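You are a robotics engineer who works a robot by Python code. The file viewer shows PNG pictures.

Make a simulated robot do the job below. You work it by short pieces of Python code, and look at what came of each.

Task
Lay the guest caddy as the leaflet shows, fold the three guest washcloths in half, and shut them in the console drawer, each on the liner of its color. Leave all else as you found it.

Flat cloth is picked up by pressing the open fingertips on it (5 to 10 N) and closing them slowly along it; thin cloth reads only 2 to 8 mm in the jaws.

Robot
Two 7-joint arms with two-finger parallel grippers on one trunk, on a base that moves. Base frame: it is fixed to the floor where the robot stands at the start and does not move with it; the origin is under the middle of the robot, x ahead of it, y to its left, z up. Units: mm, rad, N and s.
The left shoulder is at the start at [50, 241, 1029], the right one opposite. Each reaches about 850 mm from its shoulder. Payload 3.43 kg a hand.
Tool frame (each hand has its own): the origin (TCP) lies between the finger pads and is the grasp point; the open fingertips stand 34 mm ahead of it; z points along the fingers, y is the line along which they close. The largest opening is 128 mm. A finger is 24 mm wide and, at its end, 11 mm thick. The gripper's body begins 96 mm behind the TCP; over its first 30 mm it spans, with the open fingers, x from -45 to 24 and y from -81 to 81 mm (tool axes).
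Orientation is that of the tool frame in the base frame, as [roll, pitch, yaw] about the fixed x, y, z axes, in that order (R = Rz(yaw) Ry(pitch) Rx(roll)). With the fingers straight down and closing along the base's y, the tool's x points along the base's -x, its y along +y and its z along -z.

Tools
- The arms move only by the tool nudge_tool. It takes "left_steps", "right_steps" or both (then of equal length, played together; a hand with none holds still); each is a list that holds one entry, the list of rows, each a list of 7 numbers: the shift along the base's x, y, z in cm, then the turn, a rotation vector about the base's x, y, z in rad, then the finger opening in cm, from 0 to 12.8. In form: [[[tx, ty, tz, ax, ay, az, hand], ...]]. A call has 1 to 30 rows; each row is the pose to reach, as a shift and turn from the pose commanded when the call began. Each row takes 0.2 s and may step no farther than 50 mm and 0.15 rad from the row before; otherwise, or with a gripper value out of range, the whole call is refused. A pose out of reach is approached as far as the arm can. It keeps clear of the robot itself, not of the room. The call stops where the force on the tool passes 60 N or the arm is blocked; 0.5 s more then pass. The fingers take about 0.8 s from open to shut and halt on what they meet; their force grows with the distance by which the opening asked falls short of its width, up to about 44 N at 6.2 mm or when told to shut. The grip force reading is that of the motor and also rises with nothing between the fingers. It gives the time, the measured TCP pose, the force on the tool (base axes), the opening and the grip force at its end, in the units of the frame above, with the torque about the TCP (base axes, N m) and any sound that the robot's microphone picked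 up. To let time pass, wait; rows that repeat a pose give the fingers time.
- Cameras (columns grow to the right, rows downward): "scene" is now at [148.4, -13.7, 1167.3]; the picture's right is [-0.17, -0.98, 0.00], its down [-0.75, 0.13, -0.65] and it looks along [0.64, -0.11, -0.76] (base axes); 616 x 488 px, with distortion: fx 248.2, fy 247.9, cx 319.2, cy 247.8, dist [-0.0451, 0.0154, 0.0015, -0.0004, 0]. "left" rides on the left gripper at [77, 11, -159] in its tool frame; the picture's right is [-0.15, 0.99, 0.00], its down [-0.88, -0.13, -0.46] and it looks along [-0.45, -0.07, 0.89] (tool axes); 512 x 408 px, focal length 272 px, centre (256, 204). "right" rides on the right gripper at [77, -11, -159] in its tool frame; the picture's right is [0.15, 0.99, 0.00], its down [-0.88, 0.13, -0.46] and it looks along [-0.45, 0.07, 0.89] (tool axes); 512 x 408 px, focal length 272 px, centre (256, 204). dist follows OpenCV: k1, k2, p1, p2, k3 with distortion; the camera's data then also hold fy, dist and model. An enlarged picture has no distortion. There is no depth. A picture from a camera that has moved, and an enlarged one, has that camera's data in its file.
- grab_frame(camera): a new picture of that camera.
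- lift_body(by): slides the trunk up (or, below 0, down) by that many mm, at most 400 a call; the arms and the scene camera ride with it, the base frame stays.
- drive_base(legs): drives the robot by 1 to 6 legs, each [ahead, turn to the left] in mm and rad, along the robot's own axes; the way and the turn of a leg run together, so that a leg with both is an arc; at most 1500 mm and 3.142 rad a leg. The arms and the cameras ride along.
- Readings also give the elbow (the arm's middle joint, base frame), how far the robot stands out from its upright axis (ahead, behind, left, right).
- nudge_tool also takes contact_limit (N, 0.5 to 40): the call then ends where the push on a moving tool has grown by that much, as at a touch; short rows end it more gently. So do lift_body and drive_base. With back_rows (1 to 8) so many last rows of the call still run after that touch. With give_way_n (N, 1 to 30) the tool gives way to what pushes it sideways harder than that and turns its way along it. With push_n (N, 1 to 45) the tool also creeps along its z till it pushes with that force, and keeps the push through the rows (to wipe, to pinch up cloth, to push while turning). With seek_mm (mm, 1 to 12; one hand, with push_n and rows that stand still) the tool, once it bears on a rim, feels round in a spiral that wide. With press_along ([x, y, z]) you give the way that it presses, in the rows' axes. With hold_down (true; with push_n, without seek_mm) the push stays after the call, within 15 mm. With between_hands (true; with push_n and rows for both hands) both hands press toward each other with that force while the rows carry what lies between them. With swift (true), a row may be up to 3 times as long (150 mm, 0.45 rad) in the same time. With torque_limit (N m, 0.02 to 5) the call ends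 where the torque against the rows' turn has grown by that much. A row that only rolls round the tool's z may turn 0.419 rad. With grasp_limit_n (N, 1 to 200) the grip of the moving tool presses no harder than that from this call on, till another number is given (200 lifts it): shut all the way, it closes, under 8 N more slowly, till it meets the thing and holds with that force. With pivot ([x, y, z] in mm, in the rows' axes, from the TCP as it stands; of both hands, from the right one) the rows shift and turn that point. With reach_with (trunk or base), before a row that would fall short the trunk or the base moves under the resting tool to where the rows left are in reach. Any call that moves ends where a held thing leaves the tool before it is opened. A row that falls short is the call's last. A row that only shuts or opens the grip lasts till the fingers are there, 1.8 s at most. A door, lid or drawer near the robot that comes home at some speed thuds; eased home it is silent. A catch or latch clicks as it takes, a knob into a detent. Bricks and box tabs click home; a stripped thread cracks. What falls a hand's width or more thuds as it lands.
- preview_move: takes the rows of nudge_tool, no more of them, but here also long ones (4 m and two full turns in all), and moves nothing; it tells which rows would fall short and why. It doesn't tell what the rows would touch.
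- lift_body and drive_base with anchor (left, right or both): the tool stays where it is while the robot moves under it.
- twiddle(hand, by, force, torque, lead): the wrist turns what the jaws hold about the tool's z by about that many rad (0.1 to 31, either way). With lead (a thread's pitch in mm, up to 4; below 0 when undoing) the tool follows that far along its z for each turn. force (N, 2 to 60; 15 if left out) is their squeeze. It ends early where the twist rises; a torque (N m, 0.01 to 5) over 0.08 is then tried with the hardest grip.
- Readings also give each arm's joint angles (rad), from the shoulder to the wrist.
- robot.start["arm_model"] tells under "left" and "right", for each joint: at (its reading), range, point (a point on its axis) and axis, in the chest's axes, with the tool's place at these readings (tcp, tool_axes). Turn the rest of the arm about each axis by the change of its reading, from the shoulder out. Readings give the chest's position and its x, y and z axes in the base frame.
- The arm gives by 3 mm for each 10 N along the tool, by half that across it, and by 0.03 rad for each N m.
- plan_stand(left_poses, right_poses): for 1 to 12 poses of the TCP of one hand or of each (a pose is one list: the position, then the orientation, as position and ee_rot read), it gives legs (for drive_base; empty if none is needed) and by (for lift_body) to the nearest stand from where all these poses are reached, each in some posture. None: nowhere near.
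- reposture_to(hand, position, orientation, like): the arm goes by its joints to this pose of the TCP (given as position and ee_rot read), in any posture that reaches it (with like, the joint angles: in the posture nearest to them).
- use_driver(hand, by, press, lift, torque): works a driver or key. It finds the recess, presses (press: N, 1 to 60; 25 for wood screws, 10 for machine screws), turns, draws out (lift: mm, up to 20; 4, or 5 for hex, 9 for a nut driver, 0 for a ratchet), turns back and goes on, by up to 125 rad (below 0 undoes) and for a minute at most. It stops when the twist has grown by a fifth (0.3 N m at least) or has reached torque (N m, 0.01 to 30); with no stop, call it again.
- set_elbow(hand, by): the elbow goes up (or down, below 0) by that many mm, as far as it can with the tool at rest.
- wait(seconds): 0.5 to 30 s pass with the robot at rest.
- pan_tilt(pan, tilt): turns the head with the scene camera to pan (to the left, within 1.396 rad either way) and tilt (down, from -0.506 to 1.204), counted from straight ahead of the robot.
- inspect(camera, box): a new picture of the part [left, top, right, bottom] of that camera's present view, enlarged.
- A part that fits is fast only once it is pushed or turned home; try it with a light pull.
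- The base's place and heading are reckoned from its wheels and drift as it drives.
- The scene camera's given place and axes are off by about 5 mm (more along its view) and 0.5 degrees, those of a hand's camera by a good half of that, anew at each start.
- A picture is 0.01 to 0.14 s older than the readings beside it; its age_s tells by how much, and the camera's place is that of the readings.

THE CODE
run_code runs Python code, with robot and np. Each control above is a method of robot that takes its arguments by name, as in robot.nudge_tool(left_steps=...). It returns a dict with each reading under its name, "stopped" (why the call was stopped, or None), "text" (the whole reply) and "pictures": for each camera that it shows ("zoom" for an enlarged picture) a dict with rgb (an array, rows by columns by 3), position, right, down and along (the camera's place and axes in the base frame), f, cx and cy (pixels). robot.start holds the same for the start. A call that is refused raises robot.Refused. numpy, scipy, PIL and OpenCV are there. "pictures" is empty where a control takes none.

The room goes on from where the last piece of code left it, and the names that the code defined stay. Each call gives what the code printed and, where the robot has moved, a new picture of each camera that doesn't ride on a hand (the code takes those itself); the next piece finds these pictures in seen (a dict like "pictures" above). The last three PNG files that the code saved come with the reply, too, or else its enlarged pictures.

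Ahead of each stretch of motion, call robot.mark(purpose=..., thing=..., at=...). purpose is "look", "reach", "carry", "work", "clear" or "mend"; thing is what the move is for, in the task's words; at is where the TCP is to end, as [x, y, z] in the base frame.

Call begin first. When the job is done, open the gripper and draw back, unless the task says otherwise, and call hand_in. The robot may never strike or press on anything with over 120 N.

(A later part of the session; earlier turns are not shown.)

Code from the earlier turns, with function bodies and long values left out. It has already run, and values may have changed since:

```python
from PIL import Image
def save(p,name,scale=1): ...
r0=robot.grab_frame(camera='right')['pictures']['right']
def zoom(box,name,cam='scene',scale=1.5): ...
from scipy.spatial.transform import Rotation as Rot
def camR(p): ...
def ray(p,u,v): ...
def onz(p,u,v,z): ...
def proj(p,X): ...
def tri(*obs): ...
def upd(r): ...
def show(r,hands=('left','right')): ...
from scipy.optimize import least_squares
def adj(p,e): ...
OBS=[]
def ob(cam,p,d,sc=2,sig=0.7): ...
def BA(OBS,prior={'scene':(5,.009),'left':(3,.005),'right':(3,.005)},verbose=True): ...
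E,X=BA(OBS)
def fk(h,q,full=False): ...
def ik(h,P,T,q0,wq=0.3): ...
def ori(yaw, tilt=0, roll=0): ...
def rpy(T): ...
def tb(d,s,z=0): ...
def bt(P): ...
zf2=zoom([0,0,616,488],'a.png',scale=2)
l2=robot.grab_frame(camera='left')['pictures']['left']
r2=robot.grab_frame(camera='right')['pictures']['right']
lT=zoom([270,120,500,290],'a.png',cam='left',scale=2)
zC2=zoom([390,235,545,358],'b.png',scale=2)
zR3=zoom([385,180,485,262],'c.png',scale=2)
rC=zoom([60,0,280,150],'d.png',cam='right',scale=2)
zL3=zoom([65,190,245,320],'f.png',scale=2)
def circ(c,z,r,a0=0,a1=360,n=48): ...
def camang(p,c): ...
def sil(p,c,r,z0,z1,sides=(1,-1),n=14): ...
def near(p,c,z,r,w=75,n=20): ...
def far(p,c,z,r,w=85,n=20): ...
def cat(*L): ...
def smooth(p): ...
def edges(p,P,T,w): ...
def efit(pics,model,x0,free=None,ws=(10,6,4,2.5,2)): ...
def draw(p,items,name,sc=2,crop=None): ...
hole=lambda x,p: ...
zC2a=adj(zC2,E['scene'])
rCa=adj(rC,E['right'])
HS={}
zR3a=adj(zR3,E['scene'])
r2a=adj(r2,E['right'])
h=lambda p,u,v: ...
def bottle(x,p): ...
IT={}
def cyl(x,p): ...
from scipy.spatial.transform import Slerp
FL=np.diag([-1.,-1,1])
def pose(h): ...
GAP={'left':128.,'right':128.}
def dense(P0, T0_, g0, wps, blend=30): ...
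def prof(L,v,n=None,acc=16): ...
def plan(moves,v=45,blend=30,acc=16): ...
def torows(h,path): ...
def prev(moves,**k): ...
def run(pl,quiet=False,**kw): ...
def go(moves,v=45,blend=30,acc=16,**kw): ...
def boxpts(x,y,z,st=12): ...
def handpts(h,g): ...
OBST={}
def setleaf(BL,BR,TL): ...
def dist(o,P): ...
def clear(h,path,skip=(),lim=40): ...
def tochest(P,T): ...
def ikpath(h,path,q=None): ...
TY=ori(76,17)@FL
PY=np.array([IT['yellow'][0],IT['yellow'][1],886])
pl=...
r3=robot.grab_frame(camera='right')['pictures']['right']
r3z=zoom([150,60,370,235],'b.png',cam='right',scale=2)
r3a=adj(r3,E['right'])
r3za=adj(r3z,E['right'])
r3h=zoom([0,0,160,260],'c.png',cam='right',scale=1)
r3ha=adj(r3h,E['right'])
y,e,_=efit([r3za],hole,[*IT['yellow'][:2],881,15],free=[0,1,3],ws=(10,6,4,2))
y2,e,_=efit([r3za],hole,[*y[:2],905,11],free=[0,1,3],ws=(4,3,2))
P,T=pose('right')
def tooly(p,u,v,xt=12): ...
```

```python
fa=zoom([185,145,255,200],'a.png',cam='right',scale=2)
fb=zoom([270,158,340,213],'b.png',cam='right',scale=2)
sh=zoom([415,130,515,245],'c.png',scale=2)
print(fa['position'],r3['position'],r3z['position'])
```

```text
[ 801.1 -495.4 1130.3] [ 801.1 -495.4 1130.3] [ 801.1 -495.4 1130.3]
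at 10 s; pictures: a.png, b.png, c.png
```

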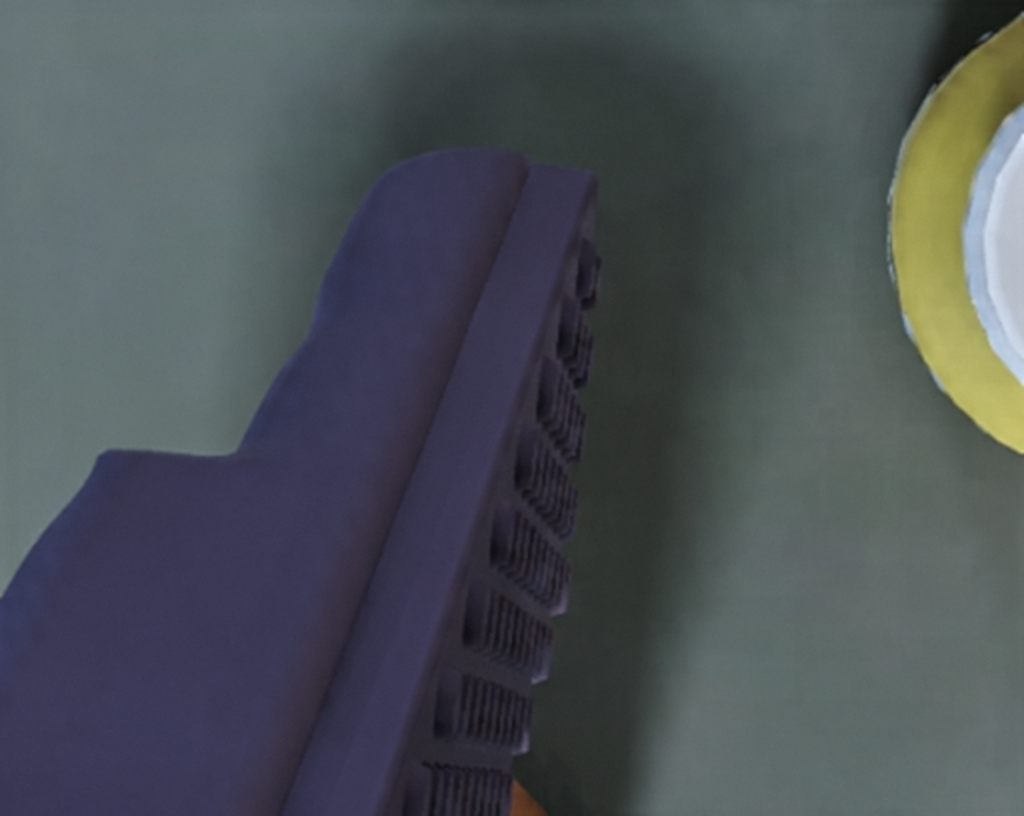

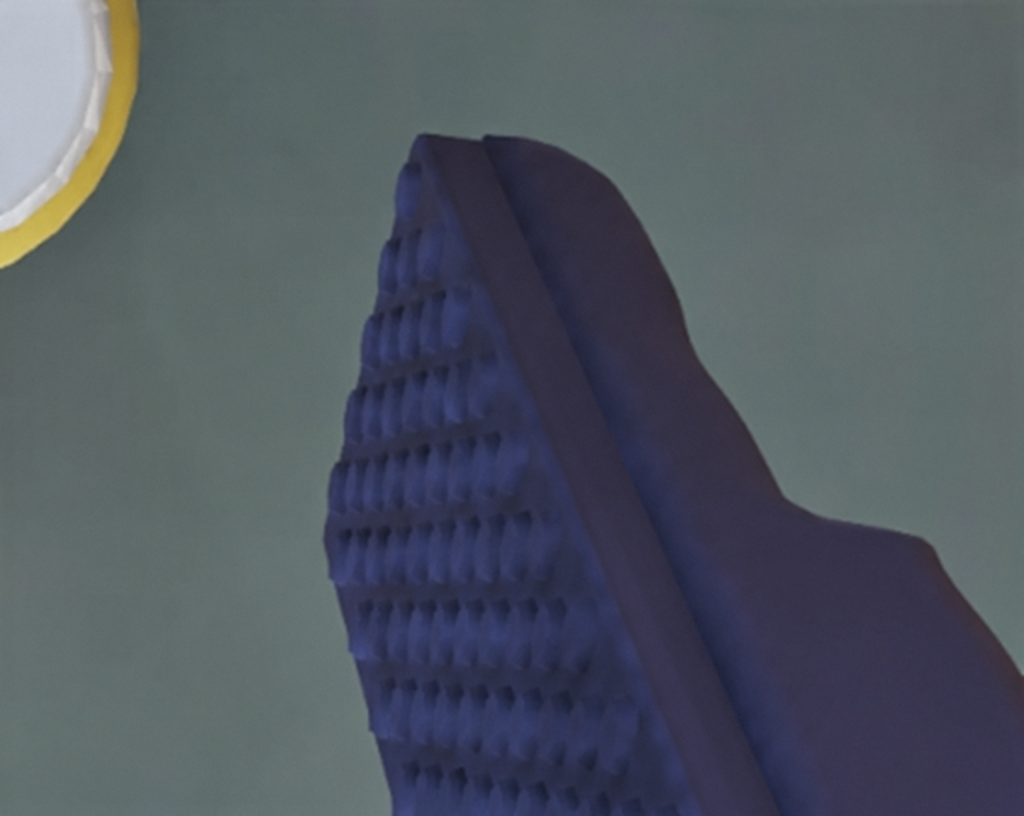

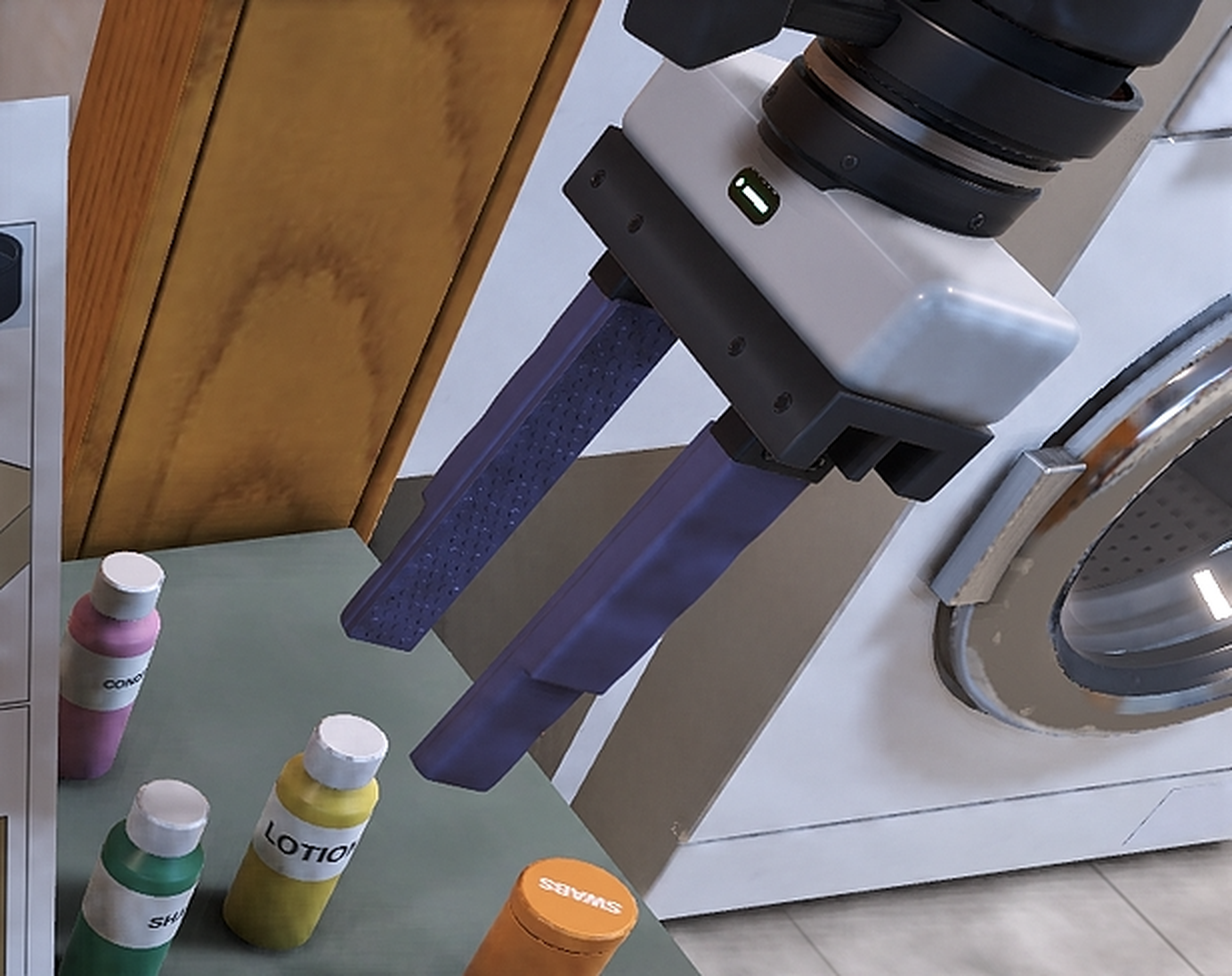

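```python
O2=[]  # cam, pic, posegroup, name, u, v, sigma(mrad)
for c,p,n,u,v,s in OBS: O2.append((c,p,c+str(np.round(p['position']).astype(int).tolist()),'A'+n,u,v,1.0/p['f']*1000*0.8))
def o2(c,p,n,u,v,s): O2.append((c,p,c+str(np.round(p['position']).astype(int).tolist()),n,u,v,s))
def o2fit(c,p,pa,n,x,s=.4,ws=(8,5,3,2)):
    y,e,_=efit([pa],hole,x,free=[0,1,3],ws=ws); u,v=proj(pa,y[:3])[0]; o2(c,p,n,u,v,s); return y
for n in HS:
    o2fit('scene',zC2,zC2a,'h'+n,HS[n])
    if n in 'GPBYTR': o2fit('right',rC,rCa,'h'+n,HS[n])
    if n in 'GPBRO': o2fit('right',r3h,r3ha,'h'+n,HS[n])
def pk(c,p,d,s):
    for n,(u,v) in d.items(): o2(c,p,n,u/2-.25,v/2-.25,s)
pk('scene',zR3,dict(cg=(355,530),cy=(604,436),cp=(296,198),co=(930,663)),.7)
pk('right',r3z,dict(cg=(424,62),cy=(533,472)),1.5); pk('right',r3,dict(cp=(754,236),lBR=(370,100)),2.5); pk('right',r2,dict(cg=(391,378),cp=(345,492),lBL=(934,352),lBR=(464,285),w4=(786,291),w3=(530,251)),2.5); pk('right',rC,dict(co=(265,695)),1.2)
pk('scene',zL3,dict(cb=(104,660),ct=(969,219),cd=(452,520),b1=(827,606),b2=(933,510),b3=(891,695),b4=(986,602),lBL=(1157,709),m3=(760,850),p4=(888,811)),1.2)
pk('left',lT,dict(cb=(966,88),ct=(210,600),cd=(683,294),b1=(277,163),b2=(198,275),b3=(245,122),b4=(172,222)),1.5)
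pk('left',l2,dict(lBL=(534,269),lBR=(78,337),w4=(352,257),w3=(112,290),m3=(688,206),p4=(637,220)),2.5)
pk('scene',zf2,dict(lBR=(791,529),w4=(594,580),w3=(765,557)),3)
FT=[] # cam, pic, tool pose, side, gap name, u,v,sigma
Pr,Tr=pose('right'); Pl,Tl=pose('left')
P00=np.array(robot.start['right_position']);T00=Rot.from_euler('xyz',robot.start['right_ee_rot']).as_matrix()
flA=zoom([150,160,220,215],'a.png',cam='left',scale=2); flB=zoom([320,135,390,190],'b.png',cam='left',scale=2)
FT+=[('right',fa,Pr,Tr,-1,'g1',594/2,171/2,.7),('right',fb,Pr,Tr,1,'g1',424/2,134/2,.7),('right',r0,P00,T00,-1,'g0',347/2-.25,298/2-.25,3),('right',r0,P00,T00,1,'g0',695/2-.25,349/2-.25,3)]
```

```text
at 10 s; pictures: a.png, b.png
```

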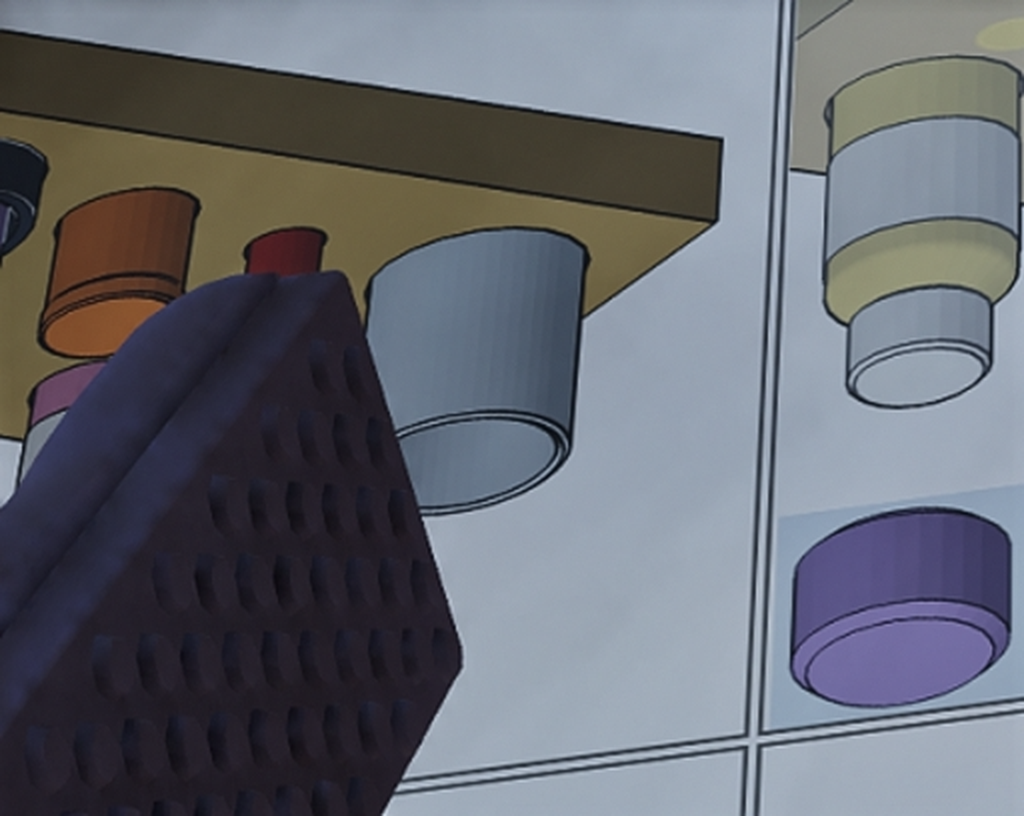

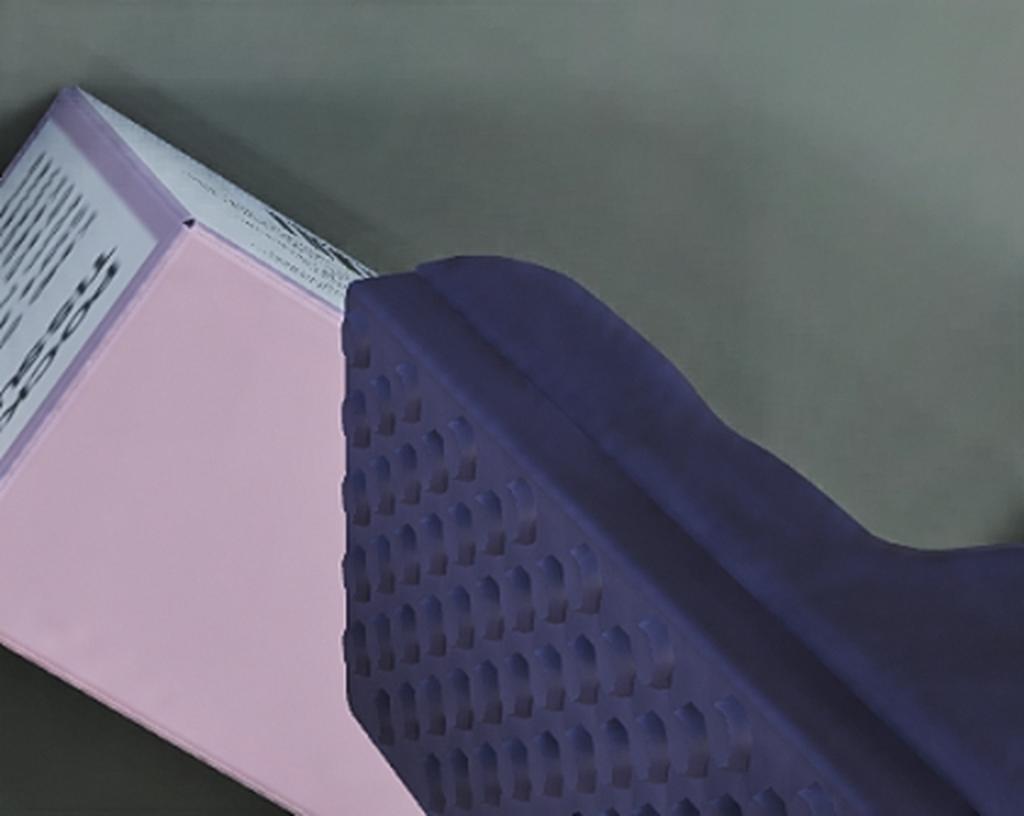

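```python
FT=[f+(1,) for f in FT[:4]]
FT+=[('left',flA,Pl,Tl,-1,'g0',342/2,272/2,.7,1),('left',flB,Pl,Tl,1,'g0',349/2,284/2,.7,1),('left',flA,Pl,Tl,-1,'g0',462/2,660/2,1.,-1),('left',flB,Pl,Tl,1,'g0',349/2,706/2,1.,-1),('right',fb,Pr,Tr,1,'g1',326/2,545/2,2.,-1)]
def qproj(p,Rc,o,Xp):
    c=(Xp-o)@Rc; return c[:2]/c[2]
def BA2(O2,FT):
    from scipy.sparse import lil_matrix
    cnt={}
    for o in O2: cnt.setdefault(o[3],set()).add(o[2])
    names=sorted(n for n in cnt if len(cnt[n])>1); O=[o for o in O2 if o[3] in names]; groups=sorted({o[2] for o in O}); cams=['scene','left','right']
    X0=np.array([tri(*[(o[1],o[4],o[5]) for o in O if o[3]==n])[0] for n in names])
    nc=lambda p,u,v:np.array([(u-p['cx'])/p['f'],(v-p['cy'])/p['f']])
    pre=[(cams.index(c),groups.index(g),names.index(n),camR(p),np.array(p['position'],float),nc(p,u,v),s/1000) for c,p,g,n,u,v,s in O]
    preF=[(cams.index(c),T.T@camR(p),T.T@(np.array(p['position'])-P),sd,int(g[1]),nc(p,u,v),s/1000,xs) for c,p,P,T,sd,g,u,v,s,xs in FT]
    ng=len(groups); a=18+6*ng
    def f(x):
        Ec=x[:18].reshape(3,6); G=x[18:a].reshape(-1,6); fp=x[a:a+4]; Xs=x[a+4:].reshape(-1,3); res=[]
        Rm=[Rot.from_rotvec(e[3:]).as_matrix() for e in Ec]; Rg=[Rot.from_rotvec(e[3:]).as_matrix() for e in G]
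        for ci,gi,ni,R,o,m,s in pre: res.append((qproj(0,R@Rm[ci]@Rg[gi],o+R@(Ec[ci,:3]+G[gi,:3]),Xs[ni])-m)/s)
        for ci,R,o,sd,gi,m,s,xs in preF: res.append((qproj(0,R@Rm[ci],o+R@Ec[ci,:3],np.array([xs*fp[2],sd*fp[gi],fp[3]]))-m)/s)
        res.append((fp-[64.6,27.5,11.7,33.7])/[.5,1.5,.5,.7])
        for e,(sp,sr) in zip(Ec,((4,.007),(2.2,.004),(2.2,.004))): res.append(np.r_[e[:3]/sp,e[3:]/sr])
        for e,g in zip(G,groups): res.append(np.r_[e[:3]/(.4 if 'scene' in g else .6),e[3:]/(.001 if 'scene' in g else .0015)])
        return np.concatenate(res)
    x0=np.r_[np.zeros(a),[64.6,27.5,11.7,33.7],X0.ravel()]
    sol=least_squares(f,x0,loss='soft_l1',x_scale='jac',max_nfev=25); x=sol.x
    print('rms',np.sqrt(np.mean(sol.fun**2)),'finger',x[a:a+4],sol.fun[2*len(pre):2*len(pre)+2*len(preF)].round(1))
    Ec=dict(zip(cams,x[:18].reshape(3,6)))
    for c in cams: print(c,Ec[c][:3],np.degrees(Ec[c][3:]))
    for g,e in zip(groups,x[18:a].reshape(-1,6)): print(' ',g,e[:3].round(1),np.degrees(e[3:]).round(2))
    return Ec,dict(zip(names,x[a+4:].reshape(-1,3)))
E2,X2=BA2(O2,FT)
for n in X2:
    if n[0]!='A': print(n,X2[n].round(1),end='; ')
```

```text
rms 2.2510891135923177 finger [64.571 29.51  11.605 34.349] [-35.5  -0.7 -11.5   2.9   3.1   0.8  -1.4  -0.7  -0.3  -0.7  -0.1   0.3  -0.3  -0.1   0.1   0.6  -3.2  -0.1]
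scene [-1.593  0.316  2.223] [-0.022 -0.107  0.009]
left [-1.846  0.029 -1.841] [-0.006 -0.177  0.087]
right [-0.889  0.602 -0.41 ] [-0.076 -0.096 -0.06 ]
  left[388, 141, 1115] [-0.  0. -0.] [ 0.04 -0.05 -0.03]
  left[388, 142, 1296] [-0.1  0.2 -0.2] [-0.01 -0.1  -0.01]
  left[686, 43, 1293] [ 0.6  0.3 -0.2] [-0.04  0.04  0.05]
  right[372, -253, 1278] [-0.2 -0.3  0.1] [-0.   -0.09  0.16]
  right[372, -255, 1098] [0.2 0.2 0.1] [-0.07 -0.01 -0.02]
  right[628, -348, 1278] [-0.2  0.4 -0.2] [-0.05 -0.04  0.06]
  right[801, -495, 1130] [-1.4  0.4 -0.3] [-0.05 -0.15 -0.08]
  scene[148, -14, 1167] [-0.  0.  0.] [-0.01 -0.02  0.  ]
  scene[149, -14, 1346] [-0.1  0.  -0. ] [-0.01 -0.11 -0.01]
  scene[432, -85, 1346] [-1.   0.2  1.3] [-0.01 -0.09  0.01]
b1 [830.5 128.3 874.3]; b2 [866.5  94.8 872.1]; b3 [831.7 130.  813.9]; b4 [865.3  95.2 814.8]; cb [852.1 340.8 899.4]; cd [928.8 278.  854.2]; cg [ 801.  -434.5  906.2]; co [ 743.7 -542.5  895.1]; cp [ 904.1 -477.6  908.9]; ct [994.4  74.6 898.5]; cy [ 812.7 -503.3  905.8]; hB [ 651.9 -511.   849.5]; hG [ 664.7 -391.2  850.5]; hO [ 573.9 -497.   850.6]; hP [ 658.5 -451.2  850.3]; hR [ 578.8 -446.8  850.2]; hT [ 585.3 -387.6  851.2]; hY [ 643.1 -563.5  861.9]; lBL [790.5  31.8 825.6]; lBR [ 747.4 -384.6  825. ]; m3 [775.3 169.4 818.5]; p4 [775. 125. 824.]; w3 [ 717.3 -331.8  822.3]; w4 [ 742.3 -114.3  826.5];
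at 10 s; pictures: none, as the robot has not moved
```

```python
FT2=[f for f in FT if f[5]=='g0']
E2,X2=BA2(O2,FT2)
for n in X2:
    if n[0]!='A': print(n,X2[n].round(1),end='; ')
print()
E=E2
P,T=pose('right')
print(tooly(adj(fa,E['right']),594,171,11.6),tooly(adj(fb,E['right']),424,134,11.6),tooly(adj(fb,E['right']),326,545,-11.6))
r3za=adj(r3z,E['right']); r3ha=adj(r3h,E['right']); zC2a=adj(zC2,E['scene']); rCa=adj(rC,E['right'])
ZC=850.7
for n in HS:
    x=[*HS[n][:2],ZC,HS[n][3]]
    print(n,[efit([p],hole,x,free=[0,1,3],ws=(8,5,3,2))[0][[0,1,3]].round(1) for p in ((zC2a,rCa,r3ha) if n in 'GPBRO' else (zC2a,rCa))])
y,e,_=efit([r3za],hole,[815,-503,884,15],free=[0,1,3],ws=(10,6,4,2)); print('yellow body',y,e)
print(robot.grab_frame(camera='right')['text'])
```

```text
rms 1.2668278898191452 finger [64.472 27.5   11.545 34.082] [ 2.7  1.3 -2.1 -0.2 -0.1 -0.5 -0.1  0.4 -0.3 -0.3  0.1  0.4]
scene [-1.606  0.318  2.227] [-0.022 -0.109  0.011]
left [-1.832  0.114 -1.778] [-0.012 -0.182  0.092]
right [-0.613  0.518 -0.532] [-0.069 -0.084 -0.066]
  left[388, 141, 1115] [ 0. -0. -0.] [ 0.05 -0.05 -0.03]
  left[388, 142, 1296] [-0.1  0.1 -0.2] [-0.01 -0.1  -0.01]
  left[686, 43, 1293] [ 0.6  0.2 -0.2] [-0.03  0.04  0.05]
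  right[372, -253, 1278] [-0.2 -0.3  0.1] [-0.01 -0.11  0.17]
  right[372, -255, 1098] [0.1 0.3 0.1] [-0.08 -0.02 -0.02]
  right[628, -348, 1278] [-0.2  0.5 -0.1] [-0.06 -0.05  0.05]
  right[801, -495, 1130] [-1.5  0.4 -0.3] [-0.05 -0.16 -0.09]
  scene[148, -14, 1167] [-0.  0.  0.] [-0.01 -0.02  0.01]
  scene[149, -14, 1346] [-0.1  0.   0. ] [-0.01 -0.11 -0.01]
  scene[432, -85, 1346] [-1.   0.2  1.3] [-0.01 -0.09  0.01]
b1 [830.5 128.3 874.3]; b2 [866.5  94.8 872.1]; b3 [831.7 130.1 813.9]; b4 [865.3  95.2 814.8]; cb [852.2 340.8 899.4]; cd [928.8 278.  854.2]; cg [ 801.1 -434.4  906.1]; co [ 743.7 -542.5  894.9]; cp [ 904.2 -477.5  908.8]; ct [994.4  74.6 898.6]; cy [ 812.8 -503.2  905.7]; hB [ 651.9 -511.2  849.5]; hG [ 664.8 -391.1  850.5]; hO [ 574.  -497.   850.5]; hP [ 658.6 -451.1  850.3]; hR [ 578.9 -446.8  850.1]; hT [ 585.3 -387.5  851.2]; hY [ 643.2 -563.4  862. ]; lBL [790.4  31.8 825.7]; lBR [ 747.4 -384.5  825. ]; m3 [775.3 169.4 818.5]; p4 [775. 125. 824.]; w3 [ 717.3 -331.7  822.4]; w4 [ 742.3 -114.2  826.6]; 
[ 11.6  -24.43  36.85] [11.6   31.905 36.977] [-11.6    31.346  35.058]
G [array([ 664.1, -393.6,   16.1]), array([ 663.5, -390.6,   15.7]), array([ 667.8, -391. ,   15.8])]
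P [array([ 657.8, -454. ,   16.1]), array([ 657.3, -450.2,   15.7]), array([ 661.6, -450.8,   15.8])]
B [array([ 651.4, -514.6,   16.1]), array([ 651.1, -509.8,   15.7]), array([ 655.4, -510.5,   15.8])]
Y [array([ 645. , -575.2,   16.2]), array([ 644.8, -569.3,   15.7])]
T [array([ 584.6, -390.1,   27.1]), array([ 584.4, -387.4,   26.7])]
R [array([ 578.3, -449.5,   10.1]), array([ 578.4, -446.1,    9.7]), array([ 582.4, -446.5,    9.8])]
O [array([ 572.9, -500. ,   18.2]), array([ 573.2, -495.6,   17.8]), array([ 577.3, -496.3,   17.8])]
D [array([ 566.1, -563.6,   29.3]), array([ 566.6, -558.1,   28.8])]
yellow body [ 814.944 -502.776  884.      15.215] 0.23220357769545513
taken
at 10 s; pictures: none, as the robot has not moved
```

```python
def gn(f,x0,it=12,nrob=None):
    x=x0.copy()
    for k in range(it):
        r=f(x); J=np.array([(f(x+np.eye(len(x))[i]*1e-6)-r)/1e-6 for i in range(len(x))]).T
        w=np.ones(len(r))
        if k>1: w[:nrob]=1/np.sqrt(1+(r[:nrob]/1.5)**2)
        x=x-np.linalg.lstsq(J*w[:,None],r*w,rcond=None)[0]
    class S: pass
    s=S(); s.x=x; s.fun=f(x); s.cov=np.linalg.pinv((J*w[:,None]).T@(J*w[:,None]),rcond=1e-15); return s
def BA2(O2,FT):
    cnt={}
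    for o in O2: cnt.setdefault(o[3],set()).add(o[2])
    names=sorted(n for n in cnt if len(cnt[n])>1); O=[o for o in O2 if o[3] in names]; groups=sorted({o[2] for o in O}); cams=['scene','left','right']
    X0=np.array([tri(*[(o[1],o[4],o[5]) for o in O if o[3]==n])[0] for n in names])
    nc=lambda p,u,v:np.array([(u-p['cx'])/p['f'],(v-p['cy'])/p['f']])
    pre=[(cams.index(c),groups.index(g),names.index(n),camR(p),np.array(p['position'],float),nc(p,u,v),s/1000) for c,p,g,n,u,v,s in O]
    ci,gi,ni,RR,oo,mm,ss=[np.array(z) for z in zip(*pre)]
    preF=[(cams.index(c),T.T@camR(p),T.T@(np.array(p['position'])-P),sd,int(g[1]),nc(p,u,v),s/1000,xs) for c,p,P,T,sd,g,u,v,s,xs in FT]
    ng=len(groups); a=18+6*ng
    def f(x):
        Ec=x[:18].reshape(3,6); G=x[18:a].reshape(-1,6); fp=x[a:a+4]; Xs=x[a+4:].reshape(-1,3)
        Rm=Rot.from_rotvec(Ec[:,3:]).as_matrix(); Rg=Rot.from_rotvec(G[:,3:]).as_matrix()
        c=np.einsum('ni,nij->nj',Xs[ni]-oo-np.einsum('nij,nj->ni',RR,Ec[ci,:3]+G[gi,:3]),RR@Rm[ci]@Rg[gi]); res=[((c[:,:2]/c[:,2:]-mm)/ss[:,None]).ravel()]
        for k,R,o,sd,g,m,s,xs in preF: res.append((qproj(0,R@Rm[k],o+R@Ec[k,:3],np.array([xs*fp[2],sd*fp[g],fp[3]]))-m)/s)
        res.append((fp-[64.6,27.5,11.7,33.7])/[.5,1.5,.5,.7])
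        for e,(sp,sr) in zip(Ec,((4,.007),(2.2,.004),(2.2,.004))): res.append(np.r_[e[:3]/sp,e[3:]/sr])
        for e,g in zip(G,groups): res.append(np.r_[e[:3]/(.4 if 'scene' in g else .6),e[3:]/(.001 if 'scene' in g else .0015)])
        return np.concatenate(res)
    sol=gn(f,np.r_[np.zeros(a),[64.6,27.5,11.7,33.7],X0.ravel()],nrob=2*len(pre)+2*len(preF)); x=sol.x
    print('rms',np.sqrt(np.mean(sol.fun**2)),'finger',x[a:a+4],sol.fun[2*len(pre):2*len(pre)+2*len(preF)].round(1))
    Ec=dict(zip(cams,x[:18].reshape(3,6))); sd=np.sqrt(np.diag(sol.cov))[:18].reshape(3,6)
    for k,c in enumerate(cams): print(c,Ec[c][:3],np.degrees(Ec[c][3:]),'+-',sd[k,:3].round(1),np.degrees(sd[k,3:]).round(2))
    for g,e in zip(groups,x[18:a].reshape(-1,6)): print(' ',g,e[:3].round(1),np.degrees(e[3:]).round(2))
    print('outliers',[(O[i][2],O[i][3],sol.fun[2*i:2*i+2].round(1)) for i in range(len(O)) if abs(sol.fun[2*i:2*i+2]).max()>3])
    return Ec,dict(zip(names,x[a+4:].reshape(-1,3)))
E2,X2=BA2(O2,FT2); E=E2
for n in X2:
    if n[0]!='A': print(n,X2[n].round(1),end='; ')
print()
print(tooly(adj(fa,E['right']),594,171,11.6),tooly(adj(fb,E['right']),424,134,11.6),tooly(adj(fb,E['right']),326,545,-11.6))
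r3za=adj(r3z,E['right']); r3ha=adj(r3h,E['right']); zC2a=adj(zC2,E['scene']); rCa=adj(rC,E['right'])
ZC=np.median([X2['h'+n][2] for n in 'GPBRO'])
for n in HS:
    x=[*HS[n][:2],ZC,HS[n][3]]
    print(n,[efit([p],hole,x,free=[0,1,3],ws=(8,5,3,2))[0][[0,1,3]].round(1) for p in ((zC2a,rCa,r3ha) if n in 'GPBRO' else (zC2a,rCa))])
y,e,_=efit([r3za],hole,[815,-503,884,15],free=[0,1,3],ws=(10,6,4,2)); print('yellow body',y,e)
```

```text
rms 0.4121011744635065 finger [64.325 27.5   11.501 33.566] [ 2.9  0.1  0.1 -1.1 -0.1 -0.7  0.1  0.5 -0.4 -0.4  0.2  0.3]
scene [2.288 0.037 5.185] [-0.097 -0.61   0.096] +- [1.3 1.5 1.2] [0.15 0.11 0.1 ]
left [-2.002  0.595 -1.7  ] [ 0.063 -0.14   0.076] +- [0.5 0.6 1.1] [0.13 0.13 0.07]
right [-0.977  0.338  1.237] [-0.273 -0.17  -0.086] +- [0.7 0.7 1.3] [0.12 0.12 0.1 ]
  left[388, 141, 1115] [0.1 0.  0. ] [ 0.01  0.   -0.03]
  left[388, 142, 1296] [-0.2  0.2  0.2] [-0.02 -0.04 -0.02]
  left[686, 43, 1293] [ 0.2  0.1 -0.1] [-0.01  0.05 -0.03]
  right[372, -253, 1278] [-0.2 -0.1 -0.1] [ 0.   -0.03  0.01]
  right[372, -255, 1098] [0.3 0.1 0. ] [-0.02  0.03 -0.02]
  right[628, -348, 1278] [-0.1  0.4 -0.4] [-0.04 -0.04  0.  ]
  right[801, -495, 1130] [-0.5  0.   0.5] [-0.01 -0.02  0.  ]
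  scene[148, -14, 1167] [ 0.   0.1 -0. ] [-0.01  0.01  0.01]
  scene[149, -14, 1346] [-0.  -0.  -0.1] [-0.   -0.01  0.  ]
  scene[432, -85, 1346] [ 0.  -0.1  0.1] [ 0.01 -0.01 -0.01]
outliers []
b1 [828.4 127.  877.5]; b2 [864.   93.7 875.6]; b3 [829.3 128.7 817.9]; b4 [862.2  94.1 819.5]; cb [850.9 340.1 900.7]; cd [926.2 276.6 857.3]; cg [ 802.3 -435.   903.7]; co [ 751.5 -553.9  878.6]; cp [ 907.4 -479.   904.2]; ct [989.2  73.6 903.4]; cy [ 813.9 -503.7  903. ]; hB [ 653.8 -511.7  848.4]; hG [ 666.3 -392.   848.3]; hO [ 575.6 -497.4  848.5]; hP [ 660.  -451.9  848.3]; hR [ 580.8 -447.5  848.5]; hT [ 587.  -388.7  848.4]; hY [ 647.4 -571.3  848.7]; lBL [791.8  31.8 823.3]; lBR [ 748.7 -385.8  823.6]; m3 [773.2 167.6 822.2]; p4 [772.9 123.4 827.7]; w3 [ 718.2 -332.3  822.1]; w4 [ 742.9 -115.2  825.1]; 
[ 11.6   -24.592  33.911] [11.6   30.494 34.027] [-11.6    30.186  33.225]
G [array([ 666. , -391.9,   16. ]), array([ 665.8, -391.6,   15.7]), array([ 666.8, -391.9,   15.8])]
P [array([ 659.8, -451.7,   16. ]), array([ 659.5, -451.3,   15.7]), array([ 660.5, -451.8,   15.8])]
B [array([ 653.5, -511.6,   16. ]), array([ 653.3, -511. ,   15.7]), array([ 654.1, -511.6,   15.8])]
Y [array([ 647.2, -571.5,   16. ]), array([ 647. , -570.7,   15.8])]
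T [array([ 586.8, -388.7,   27. ]), array([ 586.6, -388.4,   26.7])]
R [array([ 580.6, -447.6,   10. ]), array([ 580.5, -447.1,    9.8]), array([ 581. , -447.4,    9.8])]
O [array([ 575.3, -497.4,   18. ]), array([ 575.3, -496.8,   17.8]), array([ 575.8, -497.4,   17.8])]
D [array([ 568.7, -560.3,   29. ]), array([ 568.6, -559.4,   28.9])]
yellow body [ 814.068 -503.665  884.      15.101] 0.23224356646093833
at 10 s; pictures: none, as the robot has not moved
```

```python
_dense=dense
def dense(P0,T0_,g0,wps,blend=30):
    at,L=_dense(P0,T0_,g0,wps,blend)
    W=[(np.array(P0,float),T0_,g0)]
    for w in wps:
        P,T,g=(list(w)+[None,None])[:3]
        W.append((W[-1][0] if P is None else np.array(P,float),W[-1][1] if T is None else T,W[-1][2] if g is None else g))
    S=np.cumsum([max(np.linalg.norm(b[0]-a[0]),320*Rot.from_matrix(b[1]@a[1].T).magnitude(),1e-3) for a,b in zip(W,W[1:])])
    def at2(s):
        P,T,_=at(s); return P,T,W[min(int(np.searchsorted(S,s-1e-9)),len(S)-1)+1][2]
    return at2,L
def grip(h,g,n=1,**kw):
    r=upd(robot.nudge_tool(**{h+'_steps':[[[0,0,0,0,0,0,g/10]]*n]},**kw)); GAP[h]=g; show(r,[h]); return r
ZT=818.4; ZC=848.4
HO={n:X2['h'+n][:2].copy() for n in 'GPBROT'}; HO['Y']=np.array([647.4,-571.4]); HO['D']=np.array([568.9,-560.1])
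for n,k in(('green','cg'),('yellow','cy'),('pink','cp')): OBST[n]=('cyl',*X2[k][:2],15,904)
PY=np.array([814.0,-503.7,887])
pl=plan({'right':[(PY,TY,48)]},v=25,acc=10); print(clear('right',pl['right'],('yellow',)))
r=run(pl)
r=grip('right',0,grasp_limit_n=20)
r4z=zoom([150,100,370,275],'a.png',cam='right',scale=2)
s4=zoom([385,170,485,262],'b.png',scale=2)
```

```text
{'orange': (35.8, 'fing', 4), 'green': (27.4, 'fing', 4), 'pink': (39.7, 'fing', 4)}
t 11.1 stopped: None
  right [813.6, -504.7, 885.7] [-3.14, -0.298, 1.324] F [-1.1, -0.5, 0.4] gap 47.5 gf 0.0
   off [-0.4 -1.  -1.3] [ 0.09  0.07 -0.11] q [1.342, 0.841, -1.478, 0.913, -1.346, 1.363, -1.414]
t 12.7 stopped: None
  right [813.7, -504.8, 885.6] [-3.14, -0.293, 1.332] F [0.2, -1.0, -0.7] gap 28.8 gf 17.2
at 13 s; pictures: scene, a.png, b.png
```

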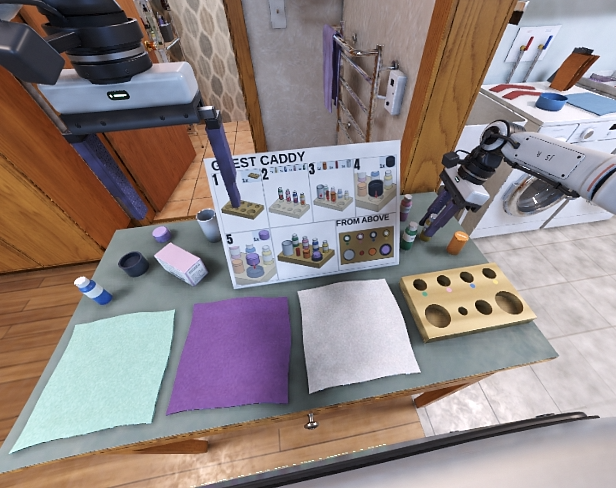

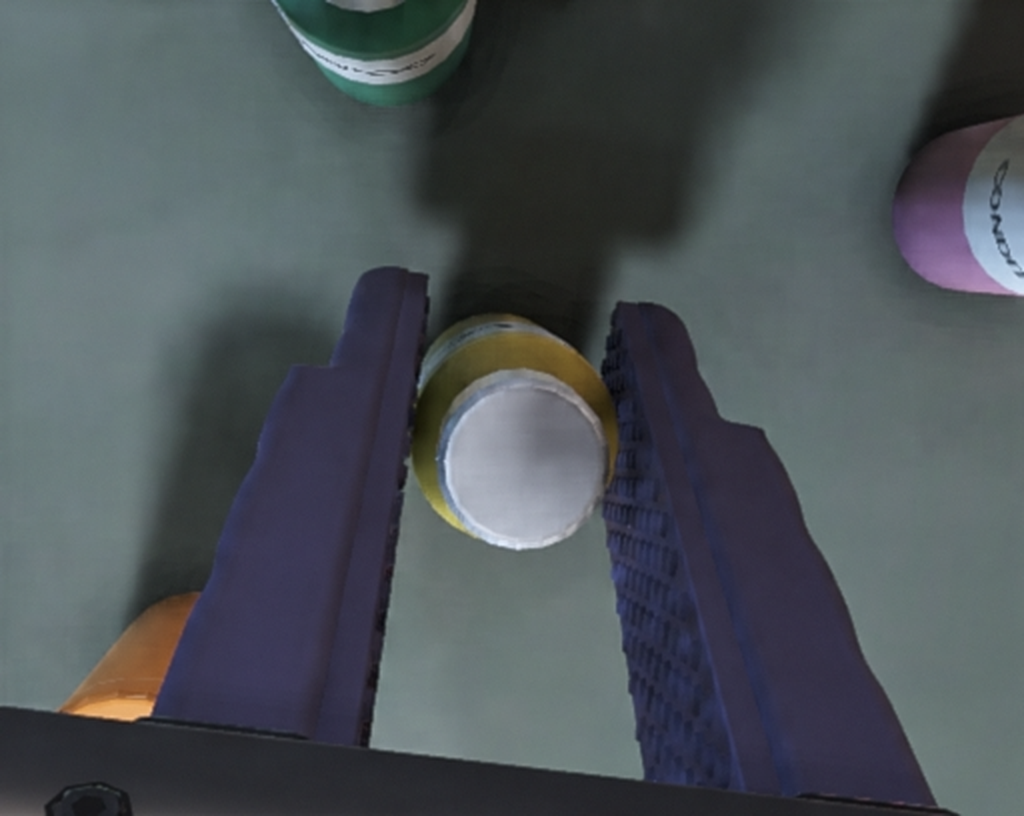

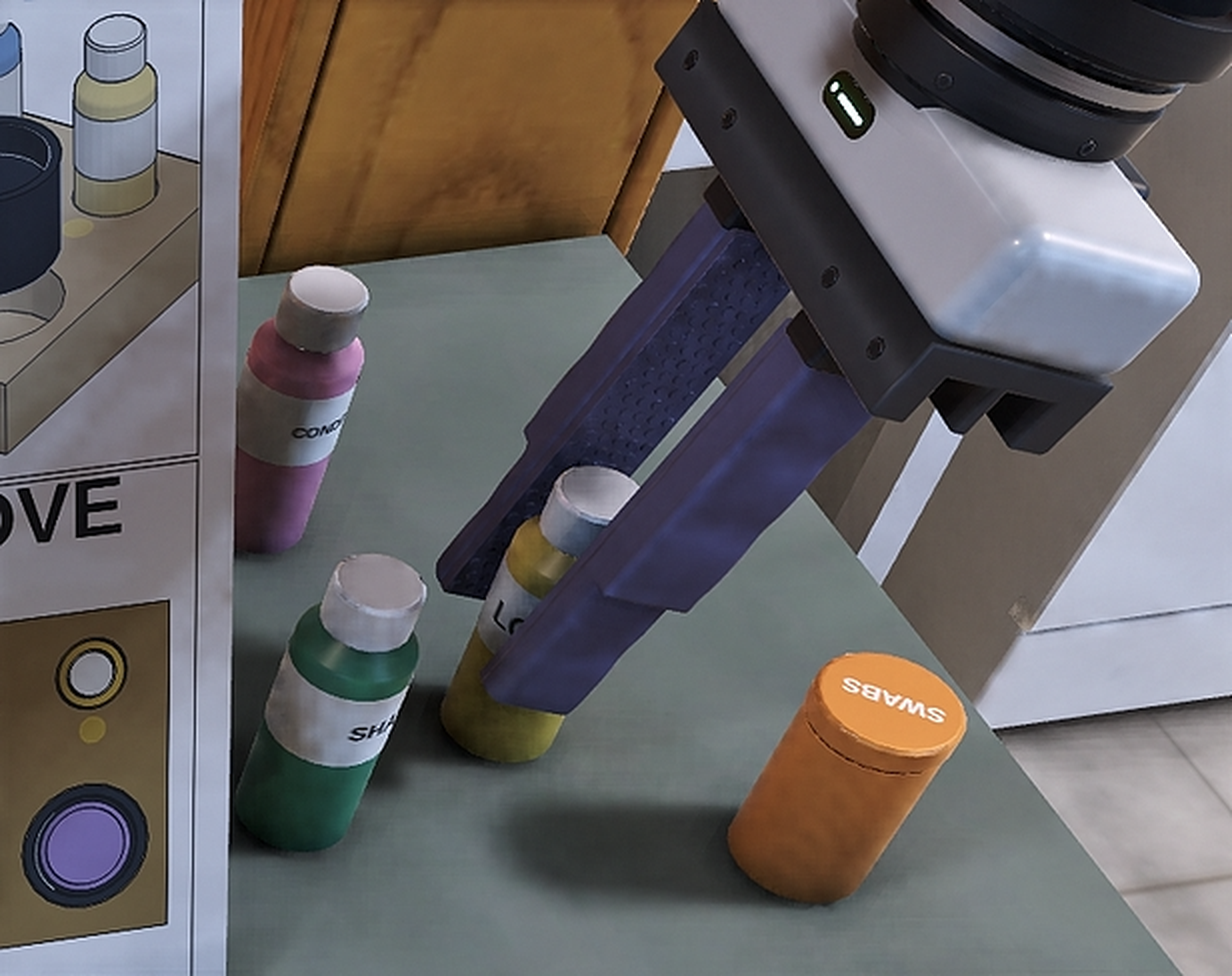

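```python
r4za=adj(r4z,E['right']); s4a=adj(s4,E['scene'])
y,e,_=efit([r4za],hole,[814,-503.7,902.6,11],free=[0,1,3],ws=(8,5,3,2)); print('cap in hand cam',y,e)
P,T=pose('right'); HOLD={}
def sethold(h,base):   # base: centre of the held thing's bottom, in the base frame, upright now
    P,T=pose(h); HOLD[h]=(T.T@(np.array(base,float)-P),T.T@np.array([0,0,1.]))
def tcp_for(h,base,T): return np.array(base,float)-T@HOLD[h][0]
sethold('right',[y[0],y[1],ZT]); print(HOLD)
Tn=T
pl=plan({'right':[(P+[0,0,85],Tn,0),(tcp_for('right',[*HO['Y'],ZC+50],Tn),Tn,0),(tcp_for('right',[*HO['Y'],ZC+7],Tn),Tn,0)]},v=42,blend=35)
del OBST['yellow']; print(len(pl['right']),clear('right',[(a,b,30) for a,b,c in pl['right']]))
print('bottom to orange',min(dist(OBST['orange'],circ(a+b@HOLD['right'][0],(a+b@HOLD['right'][0])[2],15)[0]).min() for a,b,c in pl['right']))
robot.mark(purpose='carry',thing='yellow bottle',at=tcp_for('right',[*HO['Y'],ZT+5],Tn).tolist())
r=run(pl)
r5=zoom([130,0,400,290],'a.png',cam='right',scale=2)
s5=zoom([440,200,560,320],'b.png',scale=2)
```

```text
cap in hand cam [ 816.242 -504.552  902.6     11.292] 0.7216933892499988
{'right': (array([-18.603,   2.514,  64.575]), array([ 0.289, -0.002, -0.957]))}
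10 {'green': (28.8, 'fing', 1)}
bottom to orange 21.770630695520726
t 15.2 stopped: None
  right [645.8, -571.4, 923.5] [-3.14, -0.297, 1.331] F [-0.1, -0.5, -1.3] gap 28.8 gf 17.4
   off [0.9 0.2 0.9] [ 0.22 -0.05 -0.06] q [1.302, 1.449, -1.456, 1.531, -1.302, 1.365, -1.408]
at 15 s; pictures: scene, a.png, b.png
```

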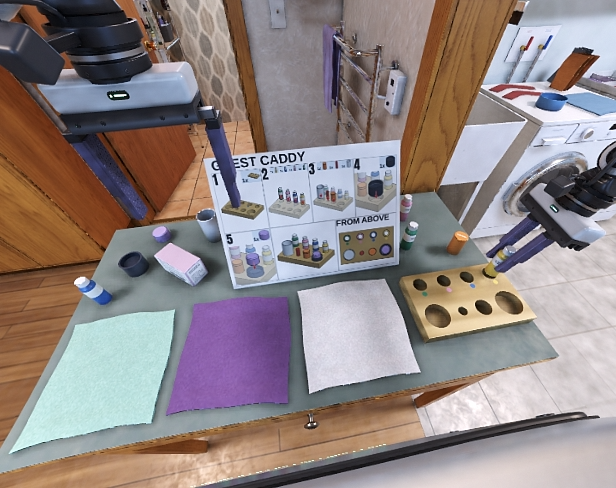

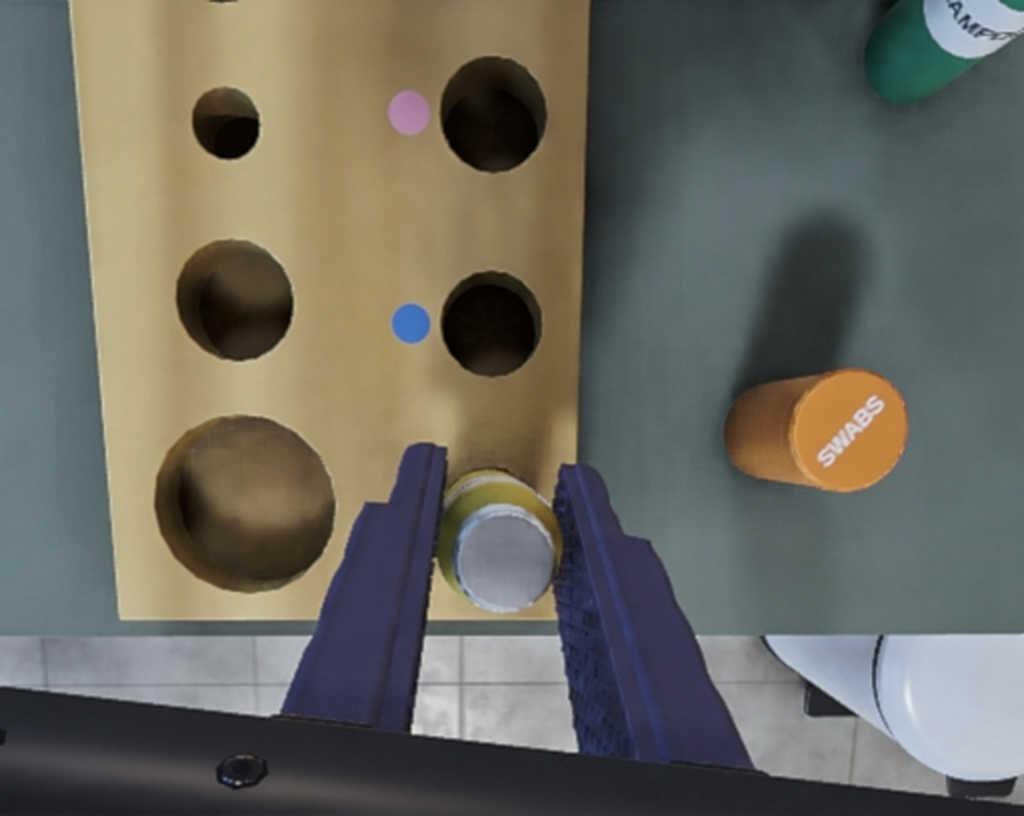

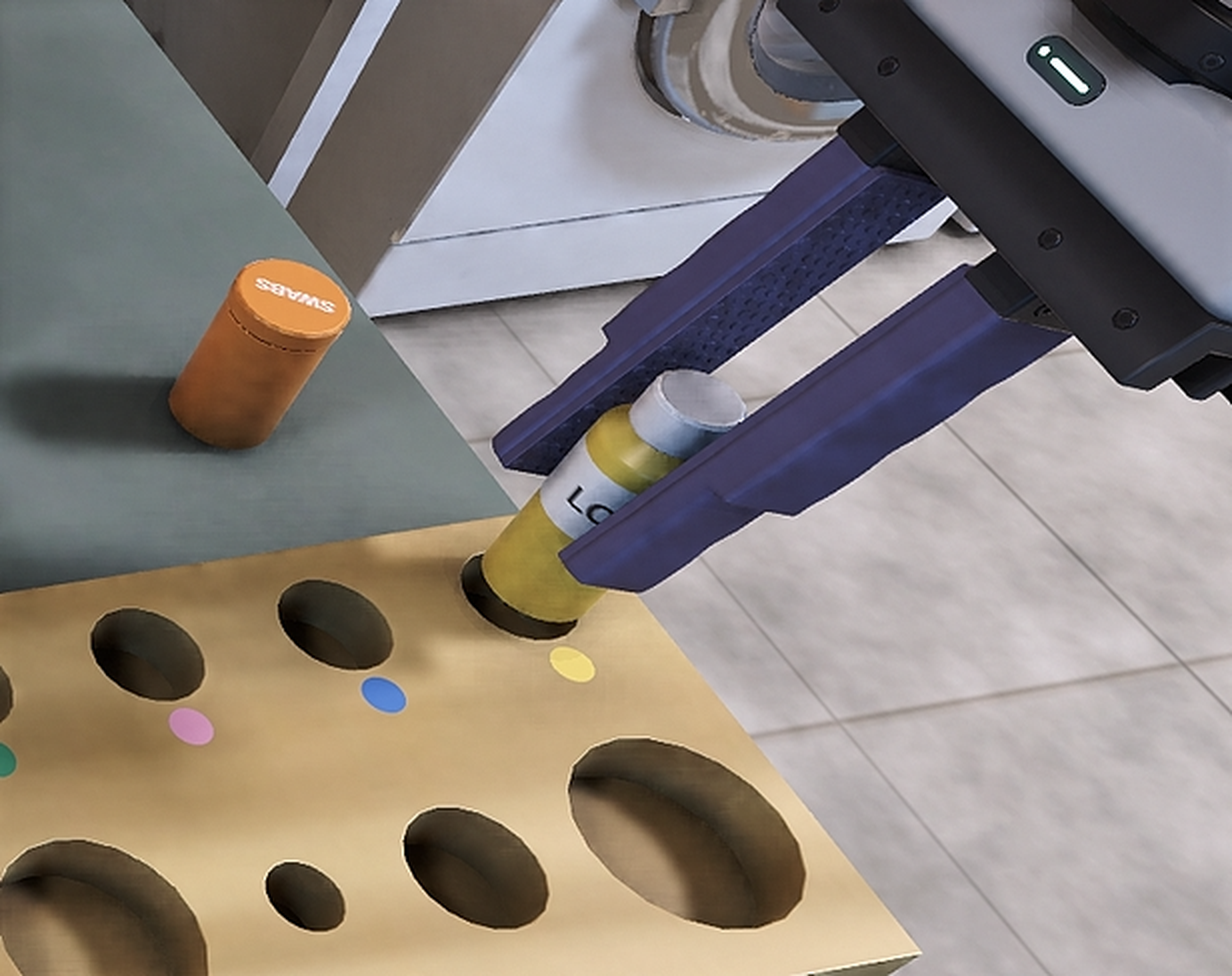

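```python
HRAD=dict(G=16,P=16,B=16,Y=16,T=27,R=10,O=18,D=29)
def caddyfit(p,names,base=None,ws=(10,6,4,2),v=True):
    base=HO if base is None else base; A=[];B=[]
    for n in names:
        y,e,_=efit([p],hole,[*base[n],ZC,HRAD[n]],free=[0,1,3],ws=ws)
        if abs(y[3]-HRAD[n])<.7: A.append(base[n]);B.append(y[:2])
        else: print('bad',n,y)
    A=np.array(A);B=np.array(B);a=A-A.mean(0);b=B-B.mean(0)
    th=np.arctan2((a[:,0]*b[:,1]-a[:,1]*b[:,0]).sum(),(a*b).sum()); R=np.array([[np.cos(th),-np.sin(th)],[np.sin(th),np.cos(th)]]); sc=np.sqrt((b*b).sum()/(a*a).sum())
    if v: print('caddy shift',B.mean(0)-A.mean(0),'turn',np.degrees(th).round(2),'scale',sc.round(4),'res',abs(b-sc*a@R.T).max().round(2))
    return {n:B.mean(0)+sc*R@(base[n]-A.mean(0)) for n in base}
r5a=adj(r5,E['right']); s5a=adj(s5,E['scene'])
Hh=caddyfit(r5a,'PBROD'); Hs=caddyfit(s5a,'PBROD')
P,T=pose('right'); b=P+T@HOLD['right'][0]; print('bottom by kinematics',b)
y,e,_=efit([r5a],hole,[b[0],b[1],b[2]+84.2,11],free=[0,1,3],ws=(5,3,2)); print('cap',y,e,'hole',Hh['Y'],'diff',Hh['Y']-y[:2])
def held(x,p): return cat(sil(p,x,15,x[2]+4,x[2]+60,sides=(-1,)),near(p,x,x[2]+1.5,14.5,50),far(p,x,x[2]+84.5,11,70))
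z,e,_=efit([s5a],held,b,ws=(5,3,2),free=[0,1]); print('scene',z,e,'diff',Hs['Y']-z[:2])
draw(r5a,[hole(y,0),circ(Hh['Y'],ZC,16),circ(y,b[2]+68,15),circ(y,b[2]+2,15)],'a.png'); draw(s5a,[held(z,s5a),circ(Hs['Y'],ZC,16)],'b.png')
Image.open('a.png').crop((380,400,640,660)).resize((780,780),Image.BICUBIC).save('a.png');Image.open('b.png').crop((420,340,780,700)).resize((900,900),Image.BICUBIC).save('b.png')
```

```text
caddy shift [1.081 0.329] turn 0.11 scale 0.9978 res 0.05
caddy shift [-0.258 -0.078] turn 0.1 scale 1.0012 res 0.14
bottom by kinematics [ 648.406 -570.893  856.304]
cap [ 647.86  -570.265  940.504   11.094] 0.6815211207131028 hole [ 648.544 -570.822] diff [ 0.684 -0.557]
scene [ 646.401 -570.692  856.304] 0.37569063431513894 diff [ 0.92  -0.813]
at 15 s; pictures: a.png, b.png
```

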